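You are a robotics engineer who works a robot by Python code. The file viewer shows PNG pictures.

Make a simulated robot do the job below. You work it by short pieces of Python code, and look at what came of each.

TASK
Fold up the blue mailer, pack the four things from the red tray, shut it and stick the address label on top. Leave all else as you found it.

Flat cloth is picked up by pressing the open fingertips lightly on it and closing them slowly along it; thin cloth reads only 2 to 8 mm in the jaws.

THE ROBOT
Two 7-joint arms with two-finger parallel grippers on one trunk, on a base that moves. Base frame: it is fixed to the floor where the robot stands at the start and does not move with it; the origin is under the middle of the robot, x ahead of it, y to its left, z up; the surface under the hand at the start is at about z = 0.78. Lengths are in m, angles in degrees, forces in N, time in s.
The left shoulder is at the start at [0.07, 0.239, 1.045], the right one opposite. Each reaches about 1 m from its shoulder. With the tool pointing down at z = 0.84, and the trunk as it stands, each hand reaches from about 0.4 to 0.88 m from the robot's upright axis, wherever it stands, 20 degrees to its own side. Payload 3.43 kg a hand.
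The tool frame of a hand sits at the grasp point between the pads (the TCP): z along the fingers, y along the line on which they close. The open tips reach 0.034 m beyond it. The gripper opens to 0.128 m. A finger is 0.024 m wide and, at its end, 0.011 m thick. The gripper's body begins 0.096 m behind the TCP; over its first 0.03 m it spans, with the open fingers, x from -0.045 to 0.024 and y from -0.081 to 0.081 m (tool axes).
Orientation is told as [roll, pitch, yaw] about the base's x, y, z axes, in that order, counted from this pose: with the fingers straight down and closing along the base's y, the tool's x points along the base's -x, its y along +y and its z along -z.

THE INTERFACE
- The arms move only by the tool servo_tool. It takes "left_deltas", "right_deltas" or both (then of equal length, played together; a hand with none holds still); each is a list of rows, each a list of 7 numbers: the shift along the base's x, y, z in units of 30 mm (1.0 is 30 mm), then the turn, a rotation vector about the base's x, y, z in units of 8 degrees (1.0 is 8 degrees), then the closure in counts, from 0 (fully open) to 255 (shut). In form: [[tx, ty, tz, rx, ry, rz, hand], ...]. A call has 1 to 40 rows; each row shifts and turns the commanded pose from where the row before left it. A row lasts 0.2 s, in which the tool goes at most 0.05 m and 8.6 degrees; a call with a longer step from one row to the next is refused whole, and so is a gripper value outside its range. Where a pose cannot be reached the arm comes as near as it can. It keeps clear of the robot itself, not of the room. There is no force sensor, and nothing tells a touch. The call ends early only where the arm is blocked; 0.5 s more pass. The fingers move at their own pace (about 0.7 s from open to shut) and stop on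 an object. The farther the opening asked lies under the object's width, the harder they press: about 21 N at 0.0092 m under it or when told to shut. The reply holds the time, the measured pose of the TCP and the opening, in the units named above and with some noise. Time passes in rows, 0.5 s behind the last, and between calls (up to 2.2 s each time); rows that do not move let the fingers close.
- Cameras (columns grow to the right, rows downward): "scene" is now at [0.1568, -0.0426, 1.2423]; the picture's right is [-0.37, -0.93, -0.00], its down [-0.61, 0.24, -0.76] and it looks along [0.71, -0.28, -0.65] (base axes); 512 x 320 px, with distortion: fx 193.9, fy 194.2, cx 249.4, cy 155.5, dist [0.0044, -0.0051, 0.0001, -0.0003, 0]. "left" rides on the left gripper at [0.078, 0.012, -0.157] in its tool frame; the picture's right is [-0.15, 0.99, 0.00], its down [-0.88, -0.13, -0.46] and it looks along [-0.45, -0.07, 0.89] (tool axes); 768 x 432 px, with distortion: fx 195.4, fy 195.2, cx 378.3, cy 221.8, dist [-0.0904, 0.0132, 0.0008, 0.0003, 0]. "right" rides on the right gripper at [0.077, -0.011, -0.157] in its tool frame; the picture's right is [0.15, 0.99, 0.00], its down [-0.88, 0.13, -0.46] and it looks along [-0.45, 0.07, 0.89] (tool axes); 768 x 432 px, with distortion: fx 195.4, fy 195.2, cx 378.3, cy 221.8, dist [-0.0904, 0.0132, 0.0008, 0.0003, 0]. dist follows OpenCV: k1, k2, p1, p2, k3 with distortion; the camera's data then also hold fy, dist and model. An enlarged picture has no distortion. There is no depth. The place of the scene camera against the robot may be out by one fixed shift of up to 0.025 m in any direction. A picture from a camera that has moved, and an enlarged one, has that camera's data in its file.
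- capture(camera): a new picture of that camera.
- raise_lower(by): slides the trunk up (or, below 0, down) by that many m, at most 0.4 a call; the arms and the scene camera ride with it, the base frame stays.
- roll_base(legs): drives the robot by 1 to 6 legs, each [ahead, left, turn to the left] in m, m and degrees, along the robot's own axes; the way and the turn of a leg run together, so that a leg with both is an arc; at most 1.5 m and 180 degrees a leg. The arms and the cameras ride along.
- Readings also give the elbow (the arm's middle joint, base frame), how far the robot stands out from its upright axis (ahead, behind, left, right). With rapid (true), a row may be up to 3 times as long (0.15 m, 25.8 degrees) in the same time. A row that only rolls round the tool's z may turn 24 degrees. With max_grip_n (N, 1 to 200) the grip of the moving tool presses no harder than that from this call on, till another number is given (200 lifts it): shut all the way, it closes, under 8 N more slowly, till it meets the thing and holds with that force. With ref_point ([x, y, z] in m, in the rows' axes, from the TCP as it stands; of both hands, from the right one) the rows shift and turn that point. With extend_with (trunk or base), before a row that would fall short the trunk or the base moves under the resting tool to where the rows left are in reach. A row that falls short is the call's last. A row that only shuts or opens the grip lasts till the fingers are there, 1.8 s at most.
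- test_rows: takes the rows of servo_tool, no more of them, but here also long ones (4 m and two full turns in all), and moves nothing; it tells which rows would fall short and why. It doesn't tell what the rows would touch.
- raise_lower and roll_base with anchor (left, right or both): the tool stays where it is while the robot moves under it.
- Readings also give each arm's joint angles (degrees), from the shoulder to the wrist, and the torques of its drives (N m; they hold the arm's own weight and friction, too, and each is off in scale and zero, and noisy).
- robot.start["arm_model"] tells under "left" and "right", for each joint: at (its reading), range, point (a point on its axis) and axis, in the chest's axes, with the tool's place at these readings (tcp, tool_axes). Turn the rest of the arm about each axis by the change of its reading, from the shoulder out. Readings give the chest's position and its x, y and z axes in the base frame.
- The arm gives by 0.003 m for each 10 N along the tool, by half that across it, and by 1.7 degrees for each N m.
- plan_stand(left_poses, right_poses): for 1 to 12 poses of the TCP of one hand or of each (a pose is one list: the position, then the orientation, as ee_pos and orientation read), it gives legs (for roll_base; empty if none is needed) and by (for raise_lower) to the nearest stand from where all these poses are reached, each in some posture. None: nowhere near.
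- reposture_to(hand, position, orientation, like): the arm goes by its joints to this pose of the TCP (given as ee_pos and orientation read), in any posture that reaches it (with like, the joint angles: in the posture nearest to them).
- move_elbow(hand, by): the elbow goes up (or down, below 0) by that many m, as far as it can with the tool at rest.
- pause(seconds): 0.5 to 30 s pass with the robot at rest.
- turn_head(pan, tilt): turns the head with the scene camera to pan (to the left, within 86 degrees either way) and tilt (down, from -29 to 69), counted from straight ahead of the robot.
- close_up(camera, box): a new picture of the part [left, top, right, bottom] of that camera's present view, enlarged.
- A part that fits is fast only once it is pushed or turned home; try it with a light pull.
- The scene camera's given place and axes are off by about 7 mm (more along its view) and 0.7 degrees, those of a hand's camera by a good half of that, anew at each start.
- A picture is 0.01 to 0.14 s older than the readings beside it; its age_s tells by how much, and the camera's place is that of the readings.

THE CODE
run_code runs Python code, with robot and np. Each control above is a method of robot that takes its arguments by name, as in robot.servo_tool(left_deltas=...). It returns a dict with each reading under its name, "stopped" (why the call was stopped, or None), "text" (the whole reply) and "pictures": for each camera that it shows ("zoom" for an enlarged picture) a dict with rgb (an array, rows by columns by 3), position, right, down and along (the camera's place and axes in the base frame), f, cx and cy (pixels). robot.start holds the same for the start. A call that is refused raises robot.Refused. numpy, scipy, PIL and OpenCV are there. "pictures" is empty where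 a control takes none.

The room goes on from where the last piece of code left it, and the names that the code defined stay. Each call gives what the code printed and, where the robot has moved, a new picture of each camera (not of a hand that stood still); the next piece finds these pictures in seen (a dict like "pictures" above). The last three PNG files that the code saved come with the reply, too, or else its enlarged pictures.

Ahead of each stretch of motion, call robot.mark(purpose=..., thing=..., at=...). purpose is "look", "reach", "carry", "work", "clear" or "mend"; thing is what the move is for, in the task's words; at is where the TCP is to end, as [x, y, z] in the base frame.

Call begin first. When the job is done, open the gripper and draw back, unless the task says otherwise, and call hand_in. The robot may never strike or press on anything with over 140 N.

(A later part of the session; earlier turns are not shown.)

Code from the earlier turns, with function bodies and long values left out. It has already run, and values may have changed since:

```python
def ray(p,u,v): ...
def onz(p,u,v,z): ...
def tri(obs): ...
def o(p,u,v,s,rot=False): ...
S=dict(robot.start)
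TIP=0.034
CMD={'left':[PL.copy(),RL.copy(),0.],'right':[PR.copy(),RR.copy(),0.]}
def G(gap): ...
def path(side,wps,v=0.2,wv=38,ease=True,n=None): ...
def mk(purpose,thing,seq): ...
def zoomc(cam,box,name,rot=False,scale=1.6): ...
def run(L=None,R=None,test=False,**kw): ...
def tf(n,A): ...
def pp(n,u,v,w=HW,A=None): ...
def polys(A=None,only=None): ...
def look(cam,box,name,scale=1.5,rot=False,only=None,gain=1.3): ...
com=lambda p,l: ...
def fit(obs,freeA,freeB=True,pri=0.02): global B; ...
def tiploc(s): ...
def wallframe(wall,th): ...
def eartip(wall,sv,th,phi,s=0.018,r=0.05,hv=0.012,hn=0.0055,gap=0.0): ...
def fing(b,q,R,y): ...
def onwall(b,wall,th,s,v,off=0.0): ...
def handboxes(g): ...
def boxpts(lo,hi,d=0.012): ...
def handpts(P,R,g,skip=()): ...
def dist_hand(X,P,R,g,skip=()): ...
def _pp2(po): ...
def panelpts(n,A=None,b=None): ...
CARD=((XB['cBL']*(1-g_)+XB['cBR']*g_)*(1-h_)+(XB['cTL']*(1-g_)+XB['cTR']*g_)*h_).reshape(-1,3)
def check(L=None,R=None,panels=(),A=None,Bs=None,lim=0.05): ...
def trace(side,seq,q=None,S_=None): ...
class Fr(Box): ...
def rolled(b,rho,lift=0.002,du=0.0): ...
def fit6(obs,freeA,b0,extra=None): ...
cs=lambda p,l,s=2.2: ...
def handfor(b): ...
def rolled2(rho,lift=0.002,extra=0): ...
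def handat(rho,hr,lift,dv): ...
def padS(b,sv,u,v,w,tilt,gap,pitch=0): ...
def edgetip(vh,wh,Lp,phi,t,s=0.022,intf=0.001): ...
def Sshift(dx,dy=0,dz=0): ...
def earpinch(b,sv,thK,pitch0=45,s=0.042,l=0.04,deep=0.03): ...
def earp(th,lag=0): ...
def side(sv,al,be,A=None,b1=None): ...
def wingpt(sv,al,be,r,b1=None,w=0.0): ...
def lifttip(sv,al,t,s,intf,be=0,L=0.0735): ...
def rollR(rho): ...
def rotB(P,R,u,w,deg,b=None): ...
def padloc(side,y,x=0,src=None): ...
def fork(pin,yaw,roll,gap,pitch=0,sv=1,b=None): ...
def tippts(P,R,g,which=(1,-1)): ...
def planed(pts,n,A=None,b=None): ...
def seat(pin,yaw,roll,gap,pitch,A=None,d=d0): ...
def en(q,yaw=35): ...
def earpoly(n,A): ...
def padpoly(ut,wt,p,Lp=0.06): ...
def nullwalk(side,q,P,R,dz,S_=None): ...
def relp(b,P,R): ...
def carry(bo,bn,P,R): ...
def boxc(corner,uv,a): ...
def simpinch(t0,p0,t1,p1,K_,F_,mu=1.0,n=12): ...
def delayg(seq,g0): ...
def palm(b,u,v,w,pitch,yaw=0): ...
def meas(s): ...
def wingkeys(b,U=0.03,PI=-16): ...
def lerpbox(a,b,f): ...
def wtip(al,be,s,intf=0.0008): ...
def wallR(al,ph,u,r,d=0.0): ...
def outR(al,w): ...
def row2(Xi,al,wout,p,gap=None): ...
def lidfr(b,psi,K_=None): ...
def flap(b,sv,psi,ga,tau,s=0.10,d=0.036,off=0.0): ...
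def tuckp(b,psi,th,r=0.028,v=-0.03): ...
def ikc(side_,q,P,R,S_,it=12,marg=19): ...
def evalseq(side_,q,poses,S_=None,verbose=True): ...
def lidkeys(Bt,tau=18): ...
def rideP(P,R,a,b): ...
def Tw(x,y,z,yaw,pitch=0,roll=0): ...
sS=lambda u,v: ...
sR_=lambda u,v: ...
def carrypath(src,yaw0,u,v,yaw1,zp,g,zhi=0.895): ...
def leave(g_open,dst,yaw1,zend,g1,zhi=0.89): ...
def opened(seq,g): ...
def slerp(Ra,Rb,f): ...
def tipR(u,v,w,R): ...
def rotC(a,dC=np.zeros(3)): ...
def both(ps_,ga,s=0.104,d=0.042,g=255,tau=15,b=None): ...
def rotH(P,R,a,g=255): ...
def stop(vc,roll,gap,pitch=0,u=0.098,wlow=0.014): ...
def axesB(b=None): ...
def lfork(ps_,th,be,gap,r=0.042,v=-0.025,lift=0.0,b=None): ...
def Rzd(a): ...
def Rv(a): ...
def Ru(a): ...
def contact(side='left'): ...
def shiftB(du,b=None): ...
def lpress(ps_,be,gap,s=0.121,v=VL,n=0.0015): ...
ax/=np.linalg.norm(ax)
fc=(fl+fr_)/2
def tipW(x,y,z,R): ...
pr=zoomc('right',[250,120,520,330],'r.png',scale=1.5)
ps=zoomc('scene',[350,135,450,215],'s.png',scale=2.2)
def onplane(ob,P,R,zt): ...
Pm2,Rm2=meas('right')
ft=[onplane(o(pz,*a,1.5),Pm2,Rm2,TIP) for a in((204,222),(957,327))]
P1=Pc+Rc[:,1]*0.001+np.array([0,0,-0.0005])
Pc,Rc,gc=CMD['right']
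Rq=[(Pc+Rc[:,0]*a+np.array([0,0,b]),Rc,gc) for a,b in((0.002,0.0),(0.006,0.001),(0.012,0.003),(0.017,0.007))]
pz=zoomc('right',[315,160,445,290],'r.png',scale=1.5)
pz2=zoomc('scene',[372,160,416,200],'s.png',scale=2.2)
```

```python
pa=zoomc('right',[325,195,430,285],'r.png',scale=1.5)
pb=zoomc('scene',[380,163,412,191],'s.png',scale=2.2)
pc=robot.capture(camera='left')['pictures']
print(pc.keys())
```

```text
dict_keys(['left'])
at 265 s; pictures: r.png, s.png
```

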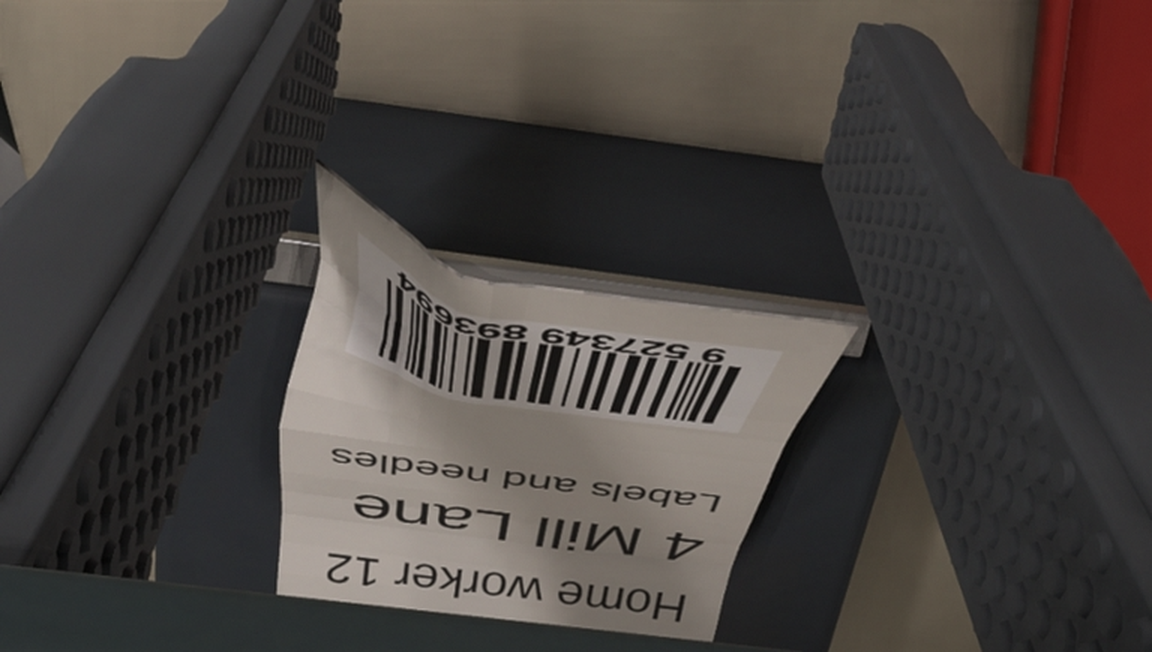

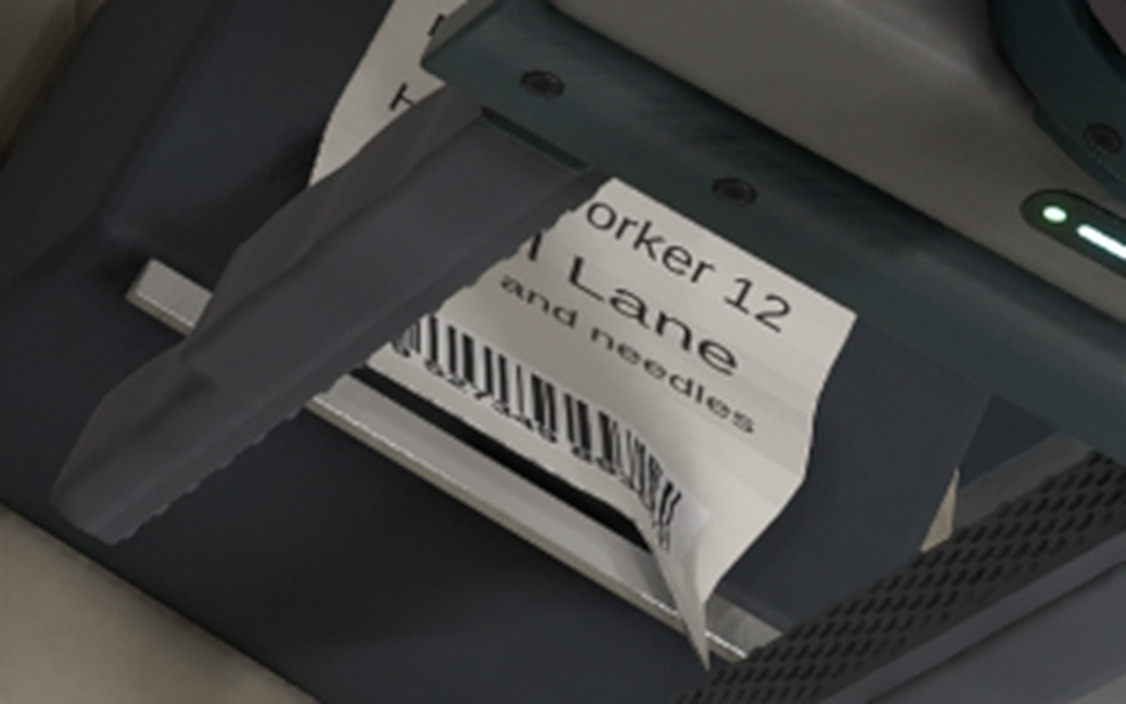

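```python
Pm2,Rm2=meas('right')
fc3=np.r_[fc,0.856];axl=np.r_[ax,0];lat=np.array([-ax[1],ax[0],0])
def lloc(X): d=X-fc3;return np.array([d@axl,d@lat,d[2]]).round(4)
for n,a,b in(('FR',(317,163),(708,669)),('edge R kink',(280,428),(805,478)),('9',(718,355),(402,350)),('front kink',(490,283),(630,522)),('needles s',(340,457),(745,425)),('Lane e',(372,508),(722,360)),('12',(340,570),(778,318)),('and',(510,470),(560,308))):
    X,e=tri([o(pa,*a,1.5),o(pb,*b,2.2)]);print(n,'label frame',lloc(X),'tool',((X-Pm2)@Rm2).round(4),np.round(e,4))
for z in(0.01,0.02,0.03,0.04): X=onz(*o(pa,860,326,1.5),0.856+z);print('FL',lloc(X),((X-Pm2)@Rm2).round(4))
print('tip',lloc(Pm2+Rm2[:,2]*TIP))
```

```text
FR label frame [-0.0033 -0.0317  0.0243] tool [-0.0079 -0.037   0.0103] [0.0003 0.0003]
edge R kink label frame [ 0.0496 -0.0369  0.0104] tool [-0.0607 -0.0421  0.0243] [0.0003 0.0003]
9 label frame [0.014  0.0222 0.0304] tool [-0.0252  0.0169  0.004 ] [0.0003 0.0003]
front kink label frame [-0.0002 -0.0091  0.041 ] tool [-0.0109 -0.0144 -0.0065] [0.0011 0.0011]
needles s label frame [ 0.0558 -0.028   0.0073] tool [-0.067  -0.0332  0.0273] [0. 0.]
Lane e label frame [ 0.0677 -0.0225  0.0044] tool [-0.0789 -0.0277  0.0302] [0. 0.]
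12 label frame [ 0.0819 -0.0269  0.0036] tool [-0.0931 -0.0321  0.031 ] [0.0003 0.0003]
and label frame [ 0.0591 -0.0008  0.0038] tool [-0.0703 -0.006   0.0307] [0.0015 0.0015]
FL [0.0188 0.0457 0.01  ] [-0.03    0.0405  0.0244]
FL [0.0128 0.0426 0.02  ] [-0.024   0.0373  0.0144]
FL [0.0069 0.0394 0.03  ] [-0.0181  0.0341  0.0044]
FL [0.0009 0.0362 0.04  ] [-0.0121  0.0309 -0.0056]
tip [-0.0112  0.0052  0.0005]
at 265 s; pictures: none, as the robot has not moved
```

```python
X,e=tri([o(pr,197,239,1.5),o(ps,886,613,2.2)]);print('plate corner',X.round(3),e)
pg1=zoomc('right',[0,40,330,300],'r.png',scale=1.5)
pg2=zoomc('scene',[385,130,512,300],'s.png',scale=2.2)
pg3=zoomc('right',[280,0,700,130],'c.png',scale=1.5)
print(CARD.shape,CARD.min(0),CARD.max(0))
```

```text
plate corner [ 0.695 -0.835  0.862] [4.280990706888019e-05, 4.280990706883195e-05]
(1200, 3) [ 0.38365406 -0.71914447  0.78758536] [ 0.55453856 -0.34837934  1.0219892 ]
at 265 s; pictures: r.png, s.png, c.png
```

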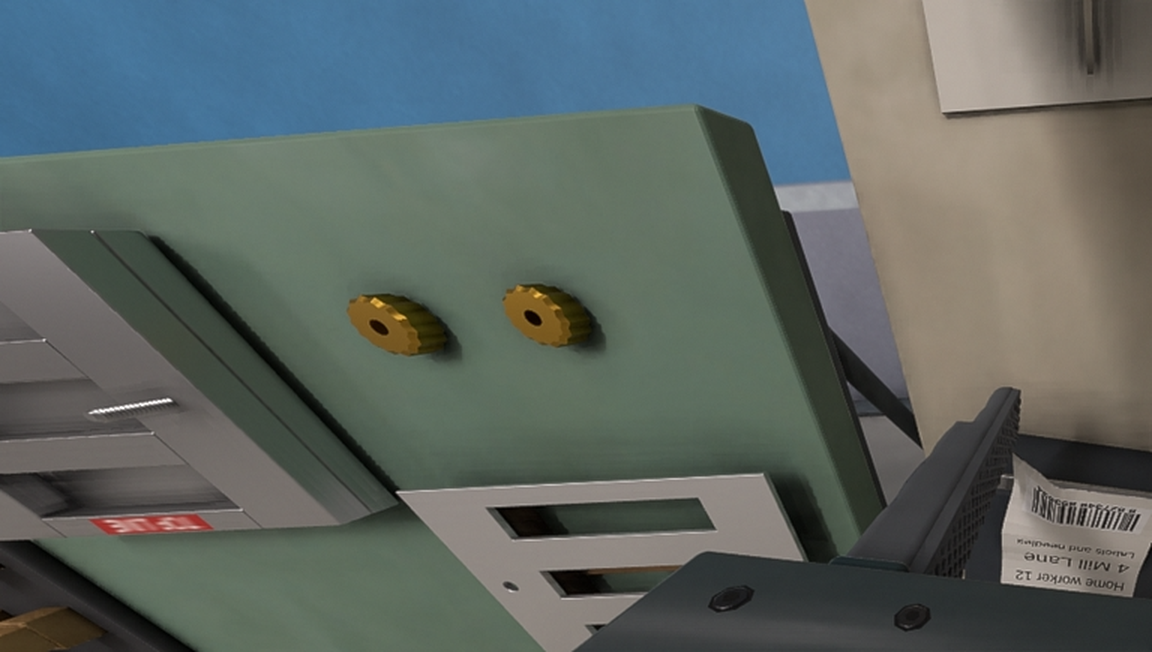

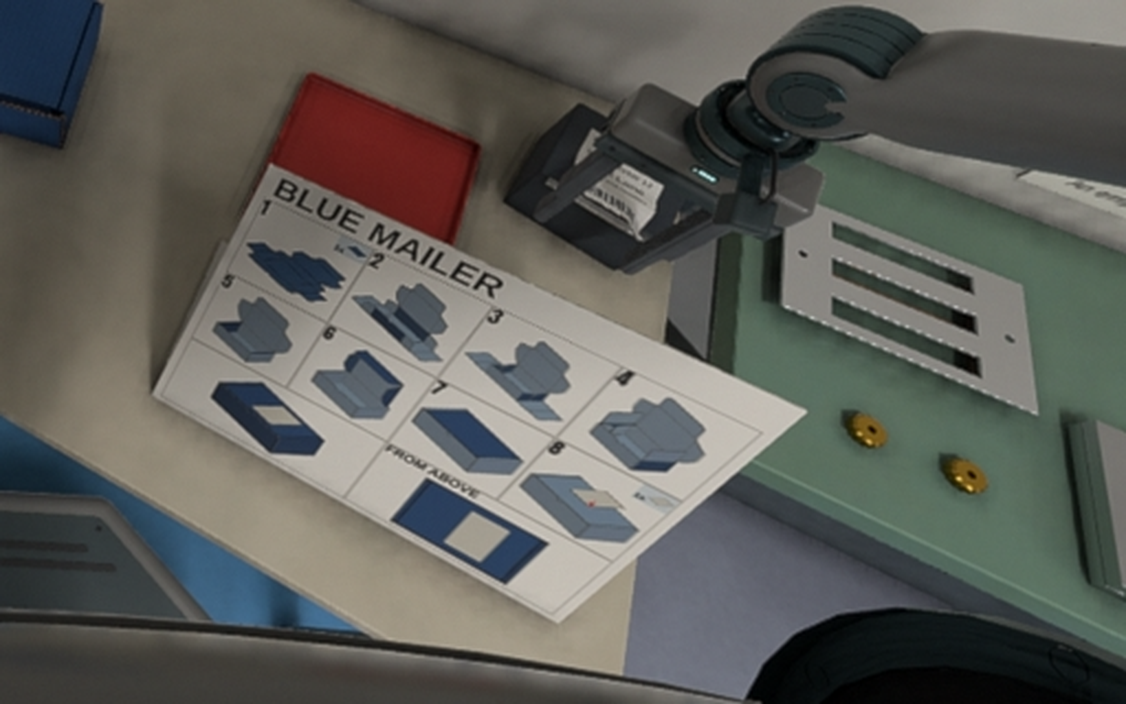

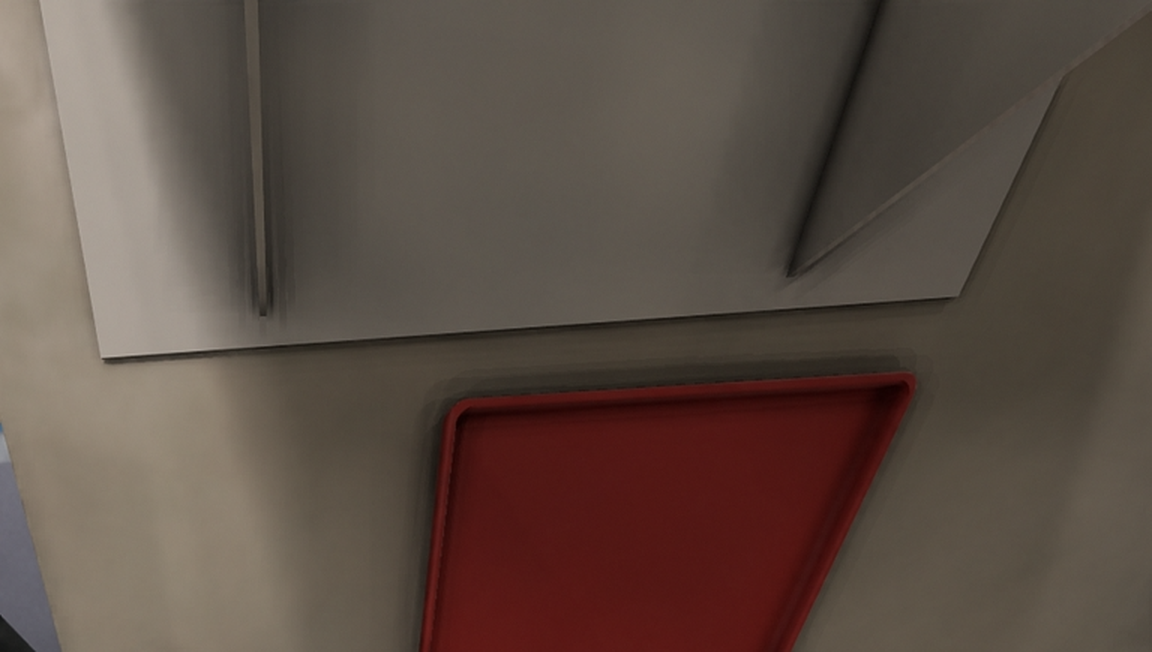

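```python
gR=onz(*o(pg3,263,316,1.5),0.785);gL0=onz(*o(pg3,790,276,1.5),0.785);gL1=onz(*o(pg3,878,0,1.5),0.785)
dn=(gL1-gL0)/np.linalg.norm(gL1-gL0);nn=np.cross(dn,[0,0,1])
p,u,v=o(pg3,1152,12,1.5);d=ray(p,u,v);Xe=p['position']+d*((gL0-p['position'])@nn)/(d@nn)
print(gR.round(3),gL0.round(3),dn.round(2),Xe.round(3),'slope',(Xe-gL0)/(Xe-gL0)[2])
sl=(Xe-gL0)/(Xe-gL0)[2]
GUS=np.array([g+sl*h for g in(gR,gL0) for h in np.linspace(0,0.22,45)])
OBS=np.vstack([CARD,GUS])
def lab(a,h,be,gap,az=0.0,l=0.0):
    """front finger's inner tip edge at (a along the label, h above it)"""
    e1=Rzd(az)@axl;e2=Rzd(az)@lat;ez=np.array([0,0,1.]);b=np.radians(be)
    z=e1*np.sin(b)-ez*np.cos(b);e=e1*np.cos(b)+ez*np.sin(b);x=-e2;R=np.array([x,np.cross(z,x),z]).T
    return fc3+axl*a+lat*l+ez*h+e*gap/2-z*TIP,R,G(gap)
qR0=np.array(S['right_joint angles'])
for be in(28,33,38,43):
  for az in(0,-10):
    c=[dist_hand(OBS,*lab(a,h,be,g,az)) for a,h,g in((-0.003,-0.012,0.045),(0.012,0.02,0.045),(0.012,0.02,0.0))]
    q,cl=evalseq('right',qR0,[lab(0,0.03,be/2,0.045,az-40)[:2],lab(-0.003,-0.012,be,0.045,az)[:2]],verbose=False)
    print(be,az,[(round(float(a),3),b) for a,b in c],q.round(),cl.round(3))
```

```text
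[ 0.554 -0.653  0.785] [ 0.577 -0.439  0.785] [-1.    0.08  0.  ] [ 0.556 -0.438  0.861] slope [-0.28076629  0.02114505  1.        ]
28 0 [(0.055, 'flange'), (0.059, 'body'), (0.044, 'body')] [  80.   72. -130.  117.   25.  -57.   27.] [ 0.93   0.055 16.561 -0.   ]
28 -10 [(0.041, 'cam'), (0.062, 'body'), (0.047, 'body')] [  80.   69. -131.  116.   29.  -62.   35.] [ 0.918  0.059 16.46  -0.   ]
33 0 [(0.034, 'flange'), (0.052, 'body'), (0.041, 'flange')] [  78.   71. -131.  119.   16.  -61.   33.] [ 0.921  0.032 15.863 -0.   ]
33 -10 [(0.022, 'cam'), (0.052, 'cam'), (0.03, 'cam')] [  79.   68. -131.  118.   22.  -67.   41.] [ 0.908  0.037 15.653 -0.   ]
38 0 [(0.013, 'flange'), (0.044, 'flange'), (0.022, 'flange')] [  75.   70. -132.  120.    9.  -67.   39.] [ 0.912  0.01  15.017 -0.   ]
38 -10 [(0.004, 'cam'), (0.034, 'cam'), (0.013, 'cam')] [  77.   66. -132.  119.   16.  -73.   47.] [ 0.898  0.015 14.702 -0.   ]
43 0 [(-0.008, 'flange'), (0.024, 'flange'), (0.001, 'flange')] [  72.   68. -132.  121.    3.  -72.   43.] [ 0.903 -0.013 15.289 -0.   ]
43 -10 [(-0.006, 'cam'), (0.016, 'cam'), (-0.004, 'cam')] [  74.   64. -132.  120.   11.  -79.   51.] [ 0.888 -0.008 14.849 -0.   ]
at 265 s; pictures: none, as the robot has not moved
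```

```python
fc3=np.r_[((cl_:=None) or np.array([0.6951,-0.7137])+np.array([0.7182,-0.6421]))/2,0.856]
BE=30
Pc,Rc,gc=CMD['right']
Ph,Rh,gh=lab(-0.010,0.045,BE,0.046)
t0=Pc+Rc[:,2]*TIP;t1=Ph+Rh[:,2]*TIP
op=[(Pc,Rc,G(0.10))]
sav=CMD['right'];CMD['right']=[Pc,Rc,G(0.10)]
wr=[(*tipW(*(t0+np.array([0,0,0.03])-axl*0.004),slerp(Rc,Rh,0.04)),G(0.10)),(*tipW(*(t0+np.array([0,0,0.055])-axl*0.002),slerp(Rc,Rh,0.2)),G(0.09)),(*tipW(*((t0+t1)/2+np.array([0,0,0.035])),slerp(Rc,Rh,0.6)),G(0.06)),(Ph,Rh,gh)]
Rq=op+path('right',wr,v=0.12,wv=38)
CMD['right']=sav
print(len(Rq),[round(float(dist_hand(OBS,*r_)[0]),3) for r_ in Rq])
if run(None,Rq,test=True):
    mk('mend','address label',Rq);r=run(None,Rq,max_grip_n=200)
pa=zoomc('right',[290,130,500,290],'r.png',scale=1.5)
pb=zoomc('scene',[372,155,420,200],'s.png',scale=2.2)
```

```text
16 [0.058, 0.06, 0.069, 0.072, 0.073, 0.068, 0.063, 0.06, 0.058, 0.057, 0.056, 0.055, 0.049, 0.041, 0.035, 0.033]
 pred right [  88.   77. -132.  126.   27.  -64.   23.] elb [ 0.5  -0.9   1.35] min wall,card [0.919 0.087] err 0.0
16 rows: every row is in reach
right at [0.6998, -0.6764, 0.9422] dev mm [-0.1 -0.6  0.3] rot [0.  0.1 0. ] gap 0.0458 q [80, 78, -122, 126, 27, -65, 20] elb [ 0.49 -0.91  1.34]
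at 270 s; pictures: scene, right, r.png, s.png
```

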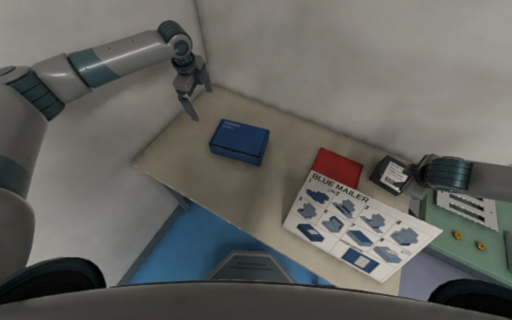

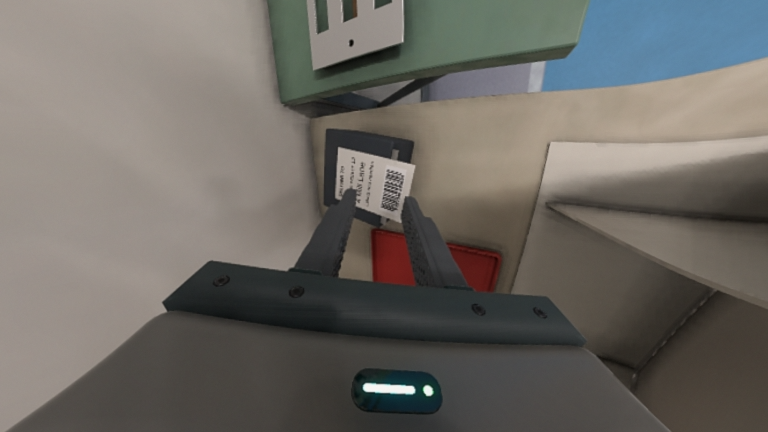

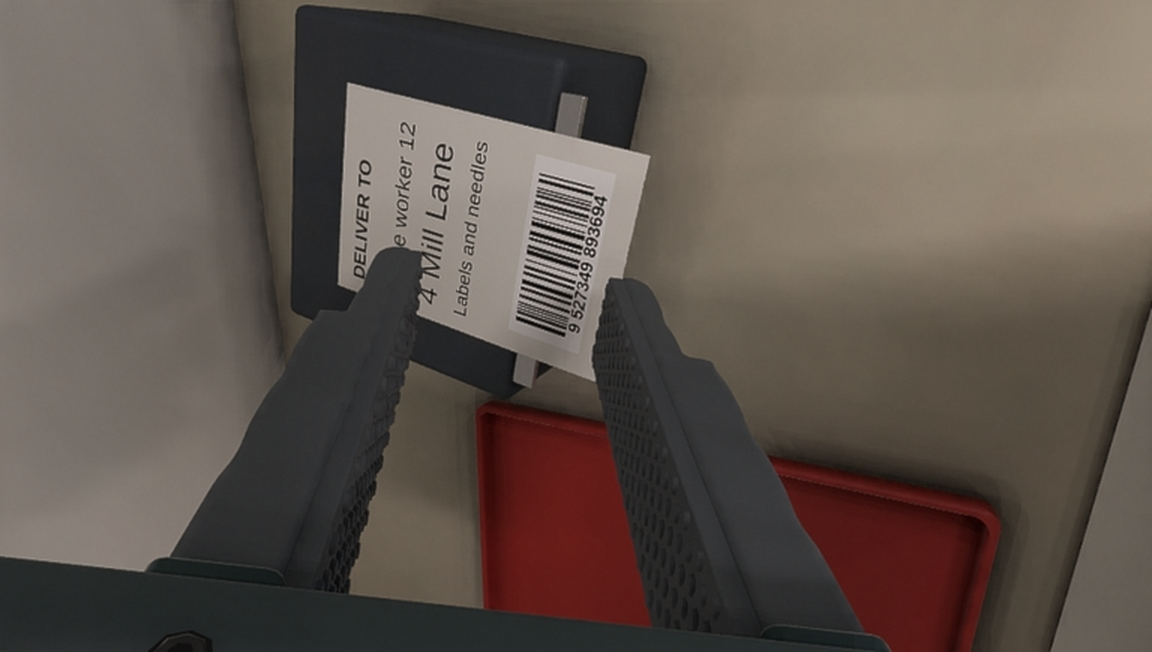

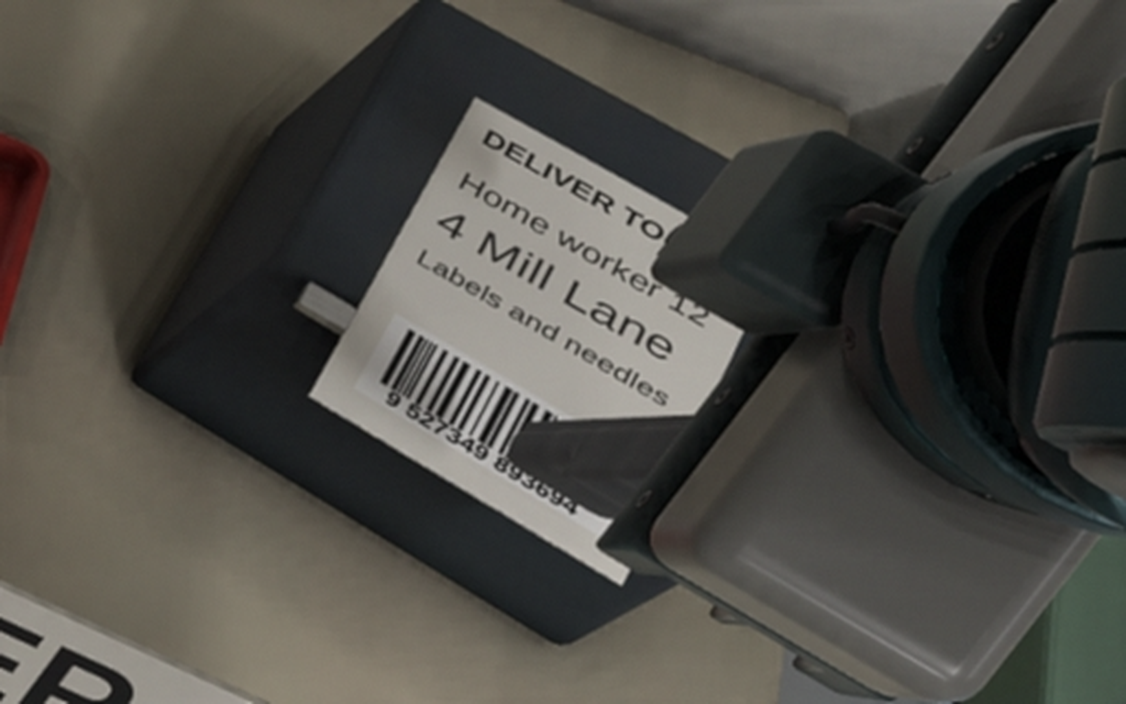

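```python
X,e=tri([o(pa,650,156,1.5),o(pb,623,585,2.2)]);print(lloc(X),e, lloc(onz(*o(pa,650,156,1.5),0.856)),lloc(onz(*o(pa,347,83,1.5),0.856)),lloc(onz(*o(pb,310,396,2.2),0.856)))
Pm2,Rm2=meas('right');gp_=S['right_finger_gap']
print('front tip corner seen/model',onplane(o(pa,609,280,1.5),Pm2,Rm2,TIP).round(4),'rear',onplane(o(pa,420,252,1.5),Pm2,Rm2,TIP).round(4),gp_/2)
g1=0.052
a0=0.018*np.tan(np.radians(BE))
pts_=[(-0.008,0.03),(-0.005,0.01),(-0.002,-0.008),(0.003,-0.017),(a0-0.001,-0.018),(a0+0.003,-0.014),(a0+0.005,-0.007),(a0+0.007,0.0),(a0+0.0085,0.004)]
Rq=[lab(a,h,BE,g1) for a,h in pts_]
print([round(float(dist_hand(OBS,*r_)[0]),3) for r_ in Rq])
if run(None,Rq,test=True):
    mk('reach','address label',Rq);r=run(None,Rq)
pa=zoomc('right',[310,135,470,265],'r.png',scale=1.5)
pb=zoomc('scene',[372,155,420,200],'s.png',scale=2.2)
```

```text
[-0.0011 -0.0365  0.004 ] [0.0007526291733972997, 0.0007526291733971172] [ 0.0008 -0.0352  0.    ] [ 0.1157 -0.0352  0.    ] [0.0019 0.0371 0.    ]
front tip corner seen/model [0.0102 0.0234 0.034 ] rear [ 0.0108 -0.0251  0.034 ] 0.0229
[0.036, 0.045, 0.052, 0.051, 0.056, 0.062, 0.067, 0.069, 0.068]
 pred right [  77.   75. -123.  117.   26.  -59.   21.] elb [ 0.51 -0.89  1.33] min wall,card [0.94  0.051] err 0.0
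9 rows: every row is in reach
right at [0.7296, -0.6864, 0.9037] dev mm [-0.3 -1.1  1.3] rot [0.1 0.2 0. ] gap 0.0517 q [75, 75, -121, 117, 26, -59, 21] elb [ 0.51 -0.89  1.32]
at 272 s; pictures: scene, right, r.png, s.png
```

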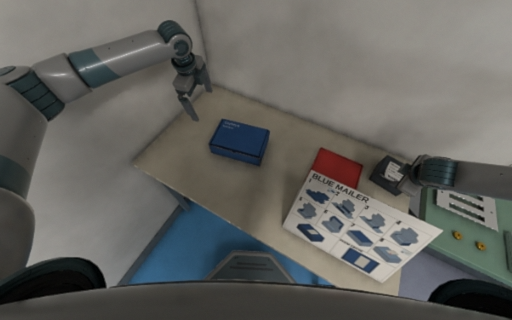

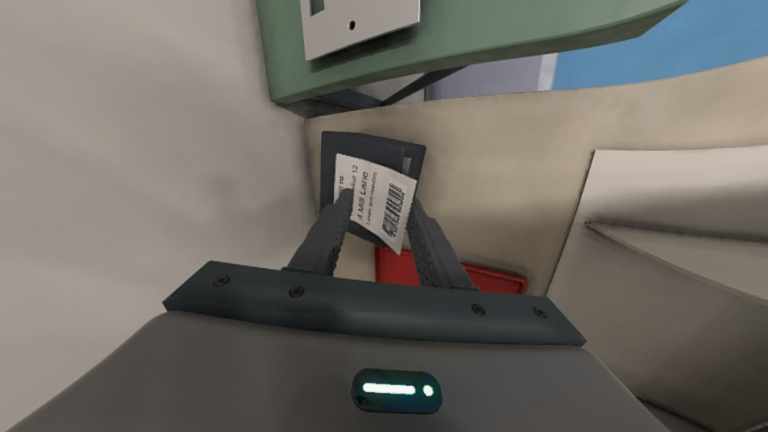

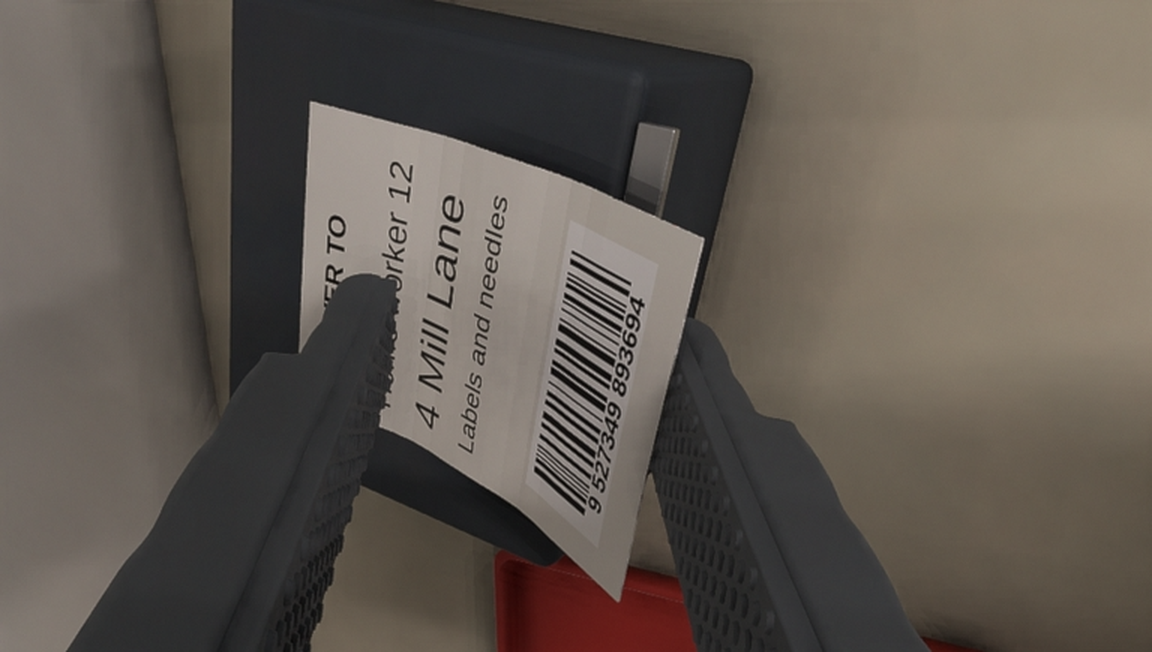

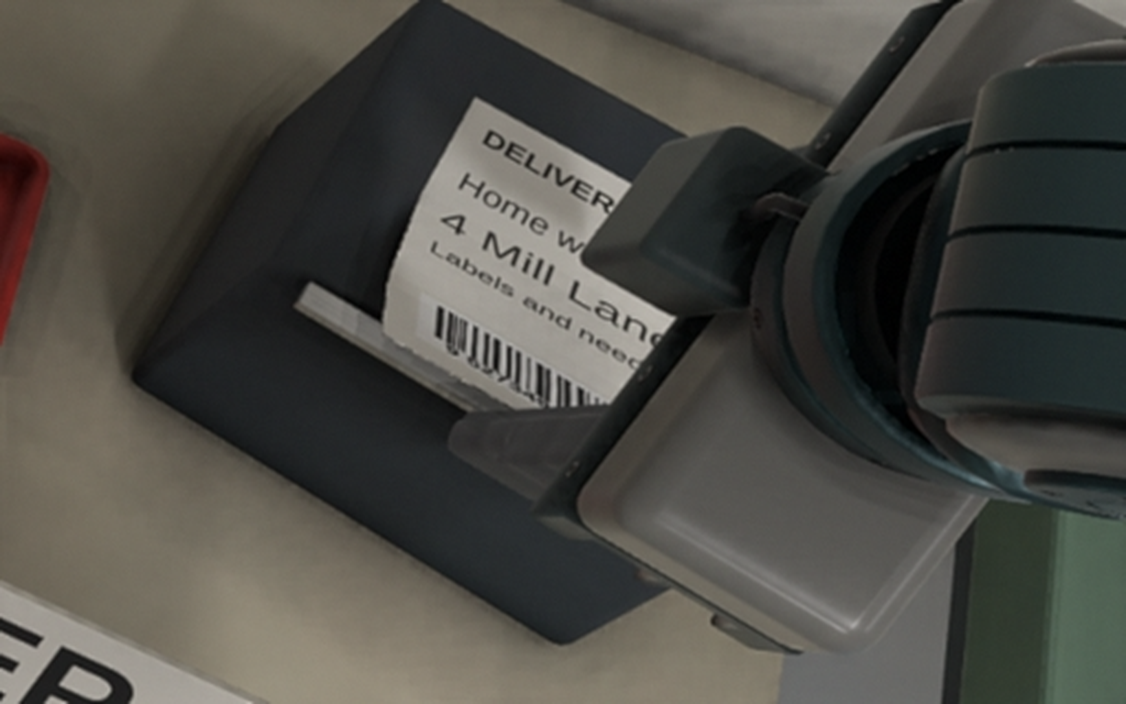

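```python
def onl(ob,l):
    p,u,v=ob;d=ray(p,u,v);t=((fc3+lat*l-p['position'])@lat)/(d@lat);return p['position']+t*d
Pm2,Rm2=meas('right')
X,e=tri([o(pa,620,601,1.5),o(pb,385,338,2.2)]);print('FL',lloc(X),((X-Pm2)@Rm2).round(4),e)
for a in((310,101),(447,137),(510,156),(570,178),(640,208),(703,238)): X=onl(o(pa,*a,1.5),-0.0352);print('R edge',lloc(X),((X-Pm2)@Rm2).round(4))
for a in((476,98),(425,185),(392,260),(385,300),(385,338)): X=onl(o(pb,*a,2.2),0.038);print('L edge',lloc(X),((X-Pm2)@Rm2).round(4))
print('pad y',S['right_finger_gap']/2)
```

```text
FL [0.0039 0.037  0.0312] [-0.0382  0.026   0.0041] [0.0010221252709553623, 0.0010221252709553333]
R edge [ 0.1195 -0.0352 -0.0034] [ 0.034  -0.0571  0.0916]
R edge [ 0.0792 -0.0352 -0.003 ] [ 0.034  -0.0223  0.0712]
R edge [ 0.0611 -0.0352 -0.0004] [ 0.034  -0.0079  0.06  ]
R edge [ 0.0434 -0.0352  0.0053] [0.034  0.0046 0.0462]
R edge [ 0.0237 -0.0352  0.0147] [0.034  0.0171 0.0283]
R edge [ 0.0077 -0.0352  0.024 ] [0.034  0.0263 0.0122]
L edge [0.113 0.038 0.002] [-0.0392 -0.0541  0.0836]
L edge [0.0796 0.038  0.0006] [-0.0392 -0.0244  0.0683]
L edge [0.0454 0.038  0.0083] [-0.0392  0.0014  0.0446]
L edge [0.0223 0.038  0.0205] [-0.0392  0.0154  0.0225]
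L edge [-0.0018  0.038   0.0364] [-0.0392  0.0284 -0.0032]
pad y 0.02585
at 272 s; pictures: none, as the robot has not moved
```

```python
aS,hS=a0+0.0085,0.004
seq=[lab(aS+0.0045*f,hS+0.004*f,BE,g1*(1-f)) for f in(0.25,0.55,0.82,1.0)]
Rq=delayg(seq,CMD['right'][2])
print([round(float(dist_hand(OBS,*r_)[0]),3) for r_ in Rq])
if run(None,Rq,test=True):
    mk('reach','address label',Rq);r=run(None,Rq)
pa=zoomc('right',[300,125,460,265],'r.png',scale=1.5)
pb=zoomc('scene',[372,155,420,200],'s.png',scale=2.2)
```

```text
[0.065, 0.062, 0.059, 0.056, 0.056]
 pred right [  73.   74. -121.  119.   23.  -60.   24.] elb [ 0.51 -0.89  1.32] min wall,card [0.942 0.056] err 0.0
5 rows: every row is in reach
right at [0.7127, -0.6786, 0.8956] dev mm [-0.   1.2  2.2] rot [ 0.   0.1 -0.1] gap 0.0006 q [74, 74, -122, 119, 23, -60, 24] elb [ 0.51 -0.89  1.32]
at 278 s; pictures: scene, right, r.png, s.png
```

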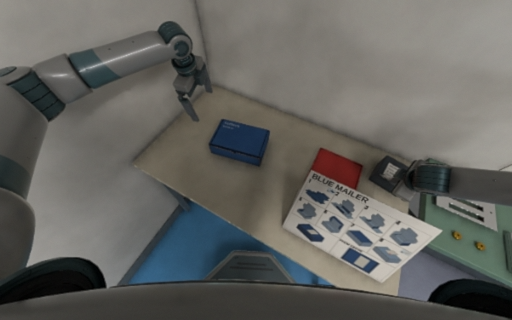

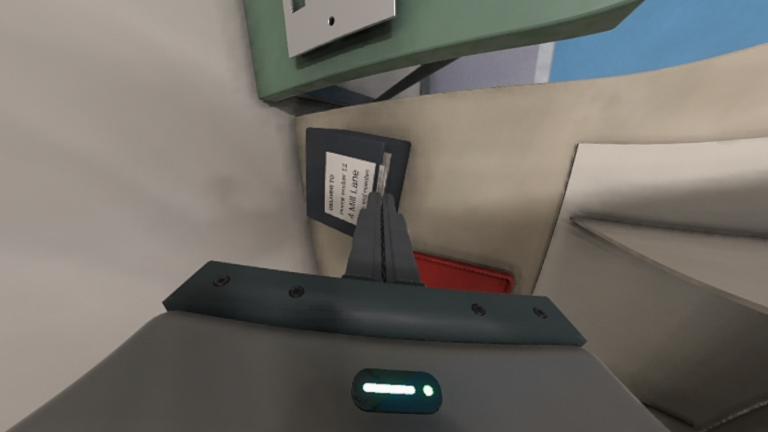

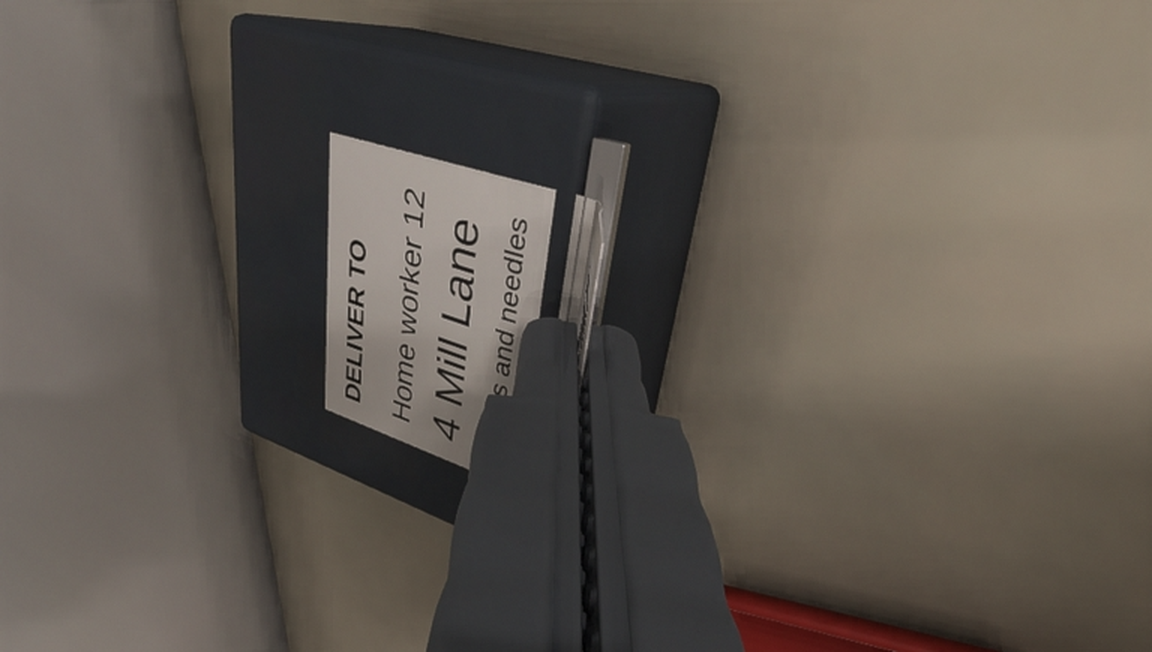

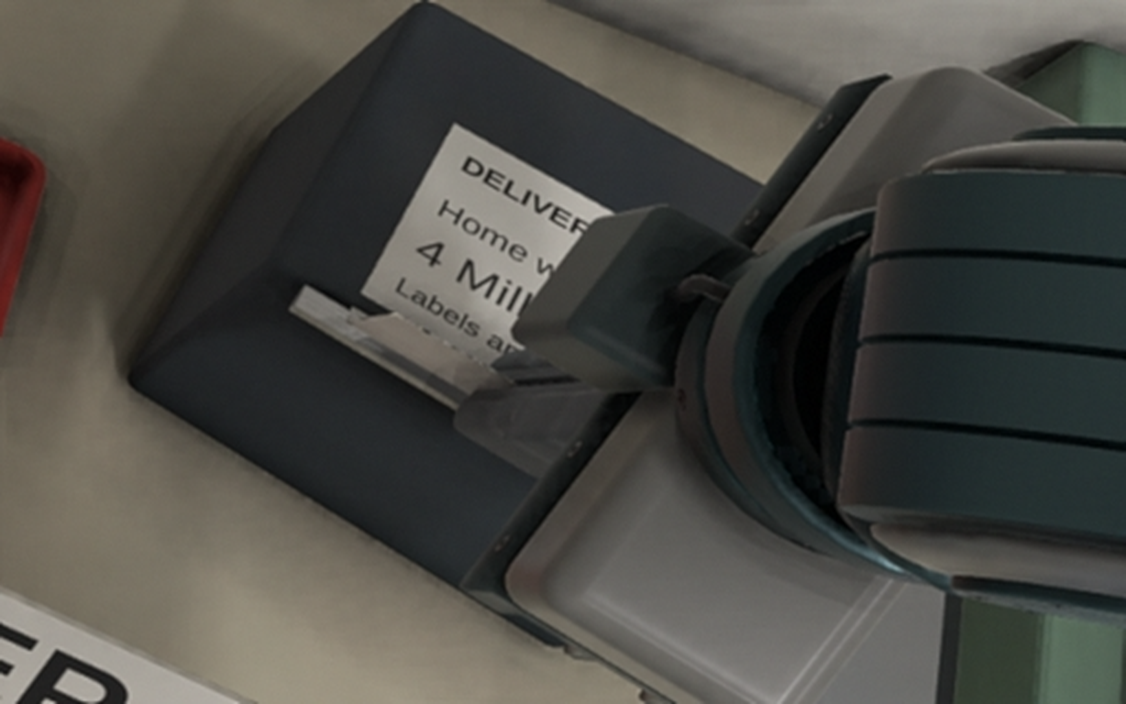

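```python
Pc,Rc,gc=CMD['right']
Rq=[(Pc+np.array([0,0,h])+axl*a,Rc,255) for h,a in((0.004,0),(0.015,0),(0.033,0.001),(0.055,0.003),(0.078,0.005),(0.095,0.006),(0.10,0.006))]
print([round(float(dist_hand(OBS,*r_)[0]),3) for r_ in Rq])
if run(None,Rq,test=True):
    mk('carry','address label',Rq);r=run(None,Rq)
pa=zoomc('right',[270,115,470,275],'r.png',scale=1.5)
pb=zoomc('scene',[368,140,432,200],'s.png',scale=2.2)
```

```text
[0.055, 0.05, 0.046, 0.05, 0.063, 0.072, 0.075]
 pred right [  85.   82. -118.  127.   36.  -67.   11.] elb [ 0.47 -0.92  1.35] min wall,card [0.943 0.059] err 0.0
7 rows: every row is in reach
right at [0.7173, -0.6811, 0.9947] dev mm [-1.2  0.5  1.3] rot [0.1 0.1 0. ] gap 0.0006 q [83, 82, -116, 127, 36, -68, 11] elb [ 0.47 -0.92  1.35]
at 280 s; pictures: scene, right, r.png, s.png
```

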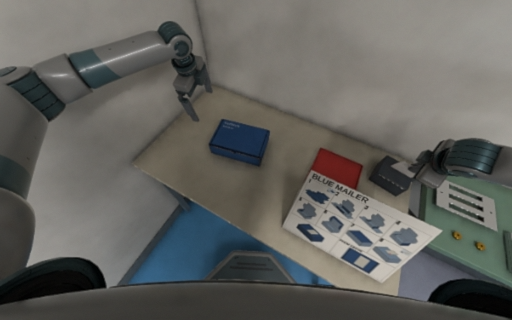

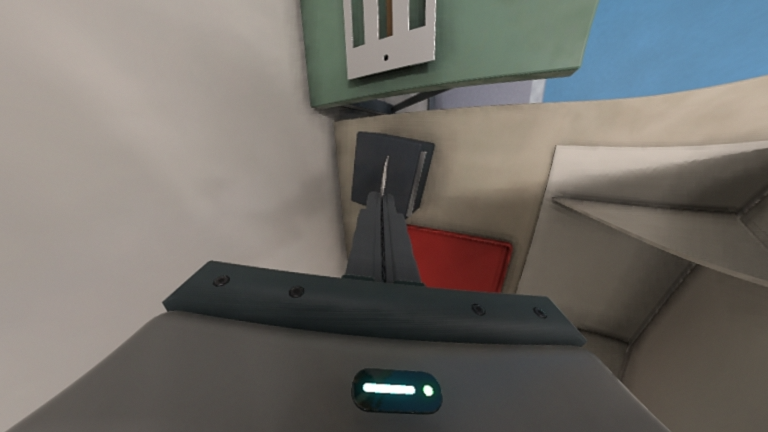

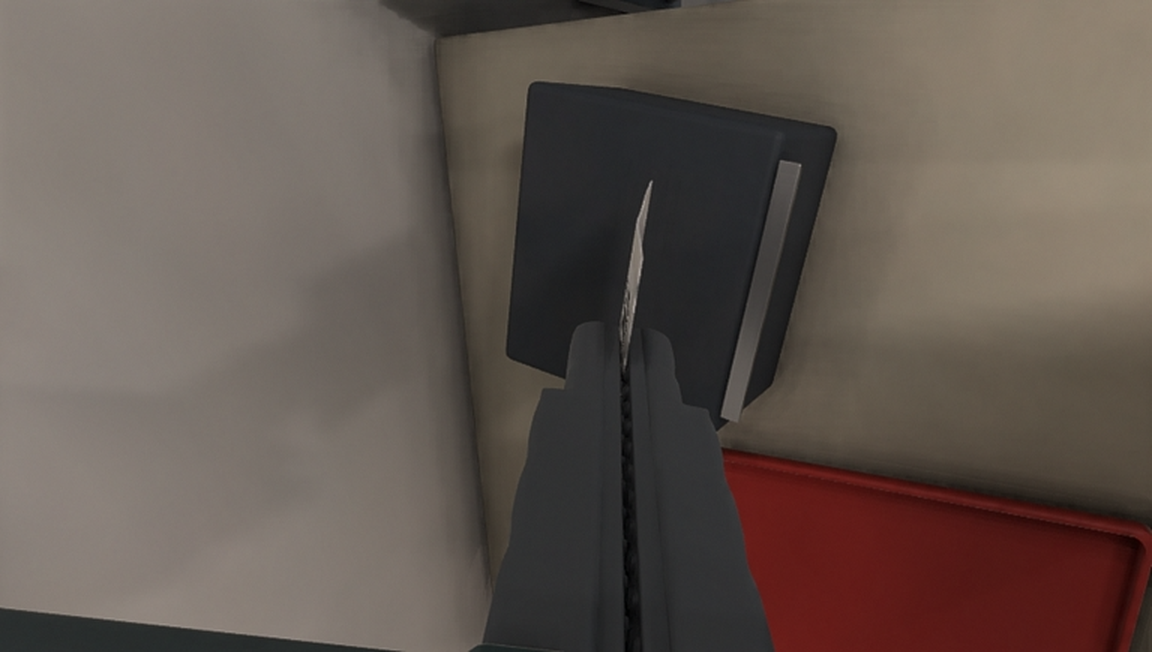

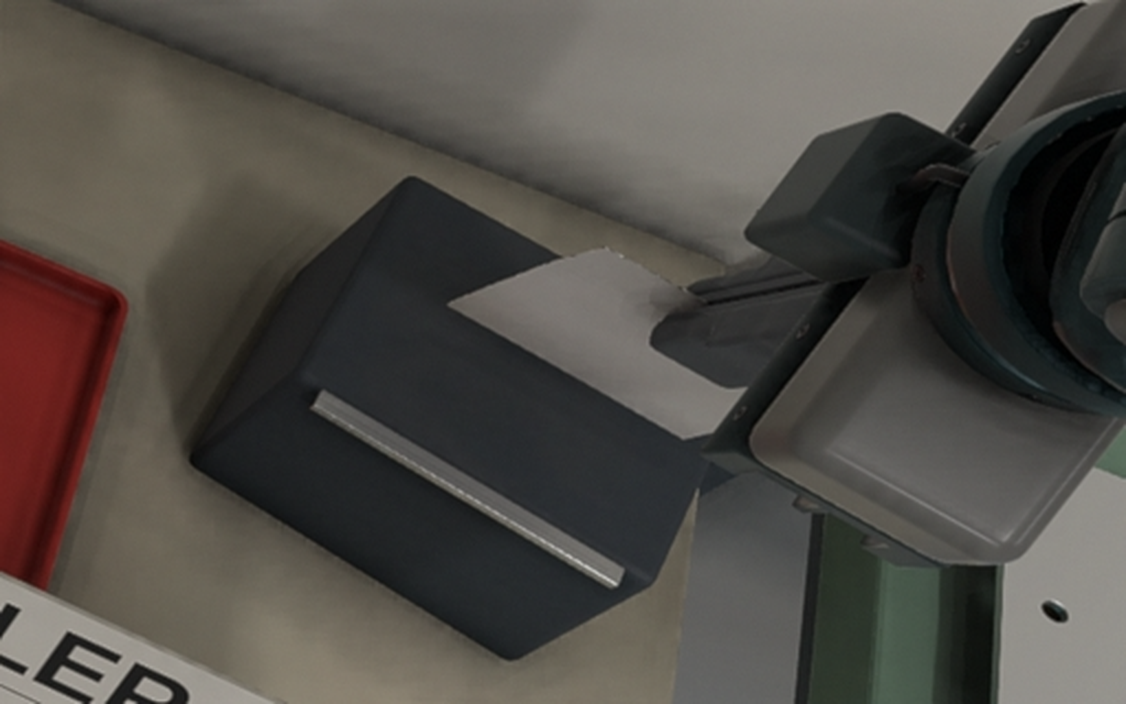

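```python
Pm2,Rm2=meas('right')
X,e=tri([o(pa,651,181,1.5),o(pb,683,440,2.2)]);print('far right',((X-Pm2)@Rm2).round(4),e)
def ony(ob,P,R,y):
    p,u,v=ob;d=ray(p,u,v);t=(y-(p['position']-P)@R[:,1])/(d@R[:,1]);return (p['position']+t*d-P)@R
for y in(0,0.003):
  print([ony(o(pb,*a,2.2),Pm2,Rm2,y).round(4) for a in((447,303),(683,440),(608,248),(690,288))])
ps=look('scene',[195,105,285,180],'s.png',scale=2.2,gain=1.7,only=['K','lid','F','oR','oL'])
pl=look('left',[300,150,450,280],'l.png',scale=1.5,gain=2.2,only=['K','lid','F','oR','oL'])
```

```text
far right [0.0366 0.0077 0.1185] [0.0014773779350174502, 0.0014773779350173803]
[array([-0.0318, -0.    ,  0.1496]), array([ 0.0471, -0.    ,  0.1546]), array([-0.0345, -0.    ,  0.0059]), array([-0.0139, -0.    ,  0.0024])]
[array([-0.034 ,  0.003 ,  0.1374]), array([0.0439, 0.003 , 0.1424]), array([-0.0367,  0.003 , -0.0044]), array([-0.0163,  0.003 , -0.0079])]
at 280 s; pictures: s.png, l.png
```

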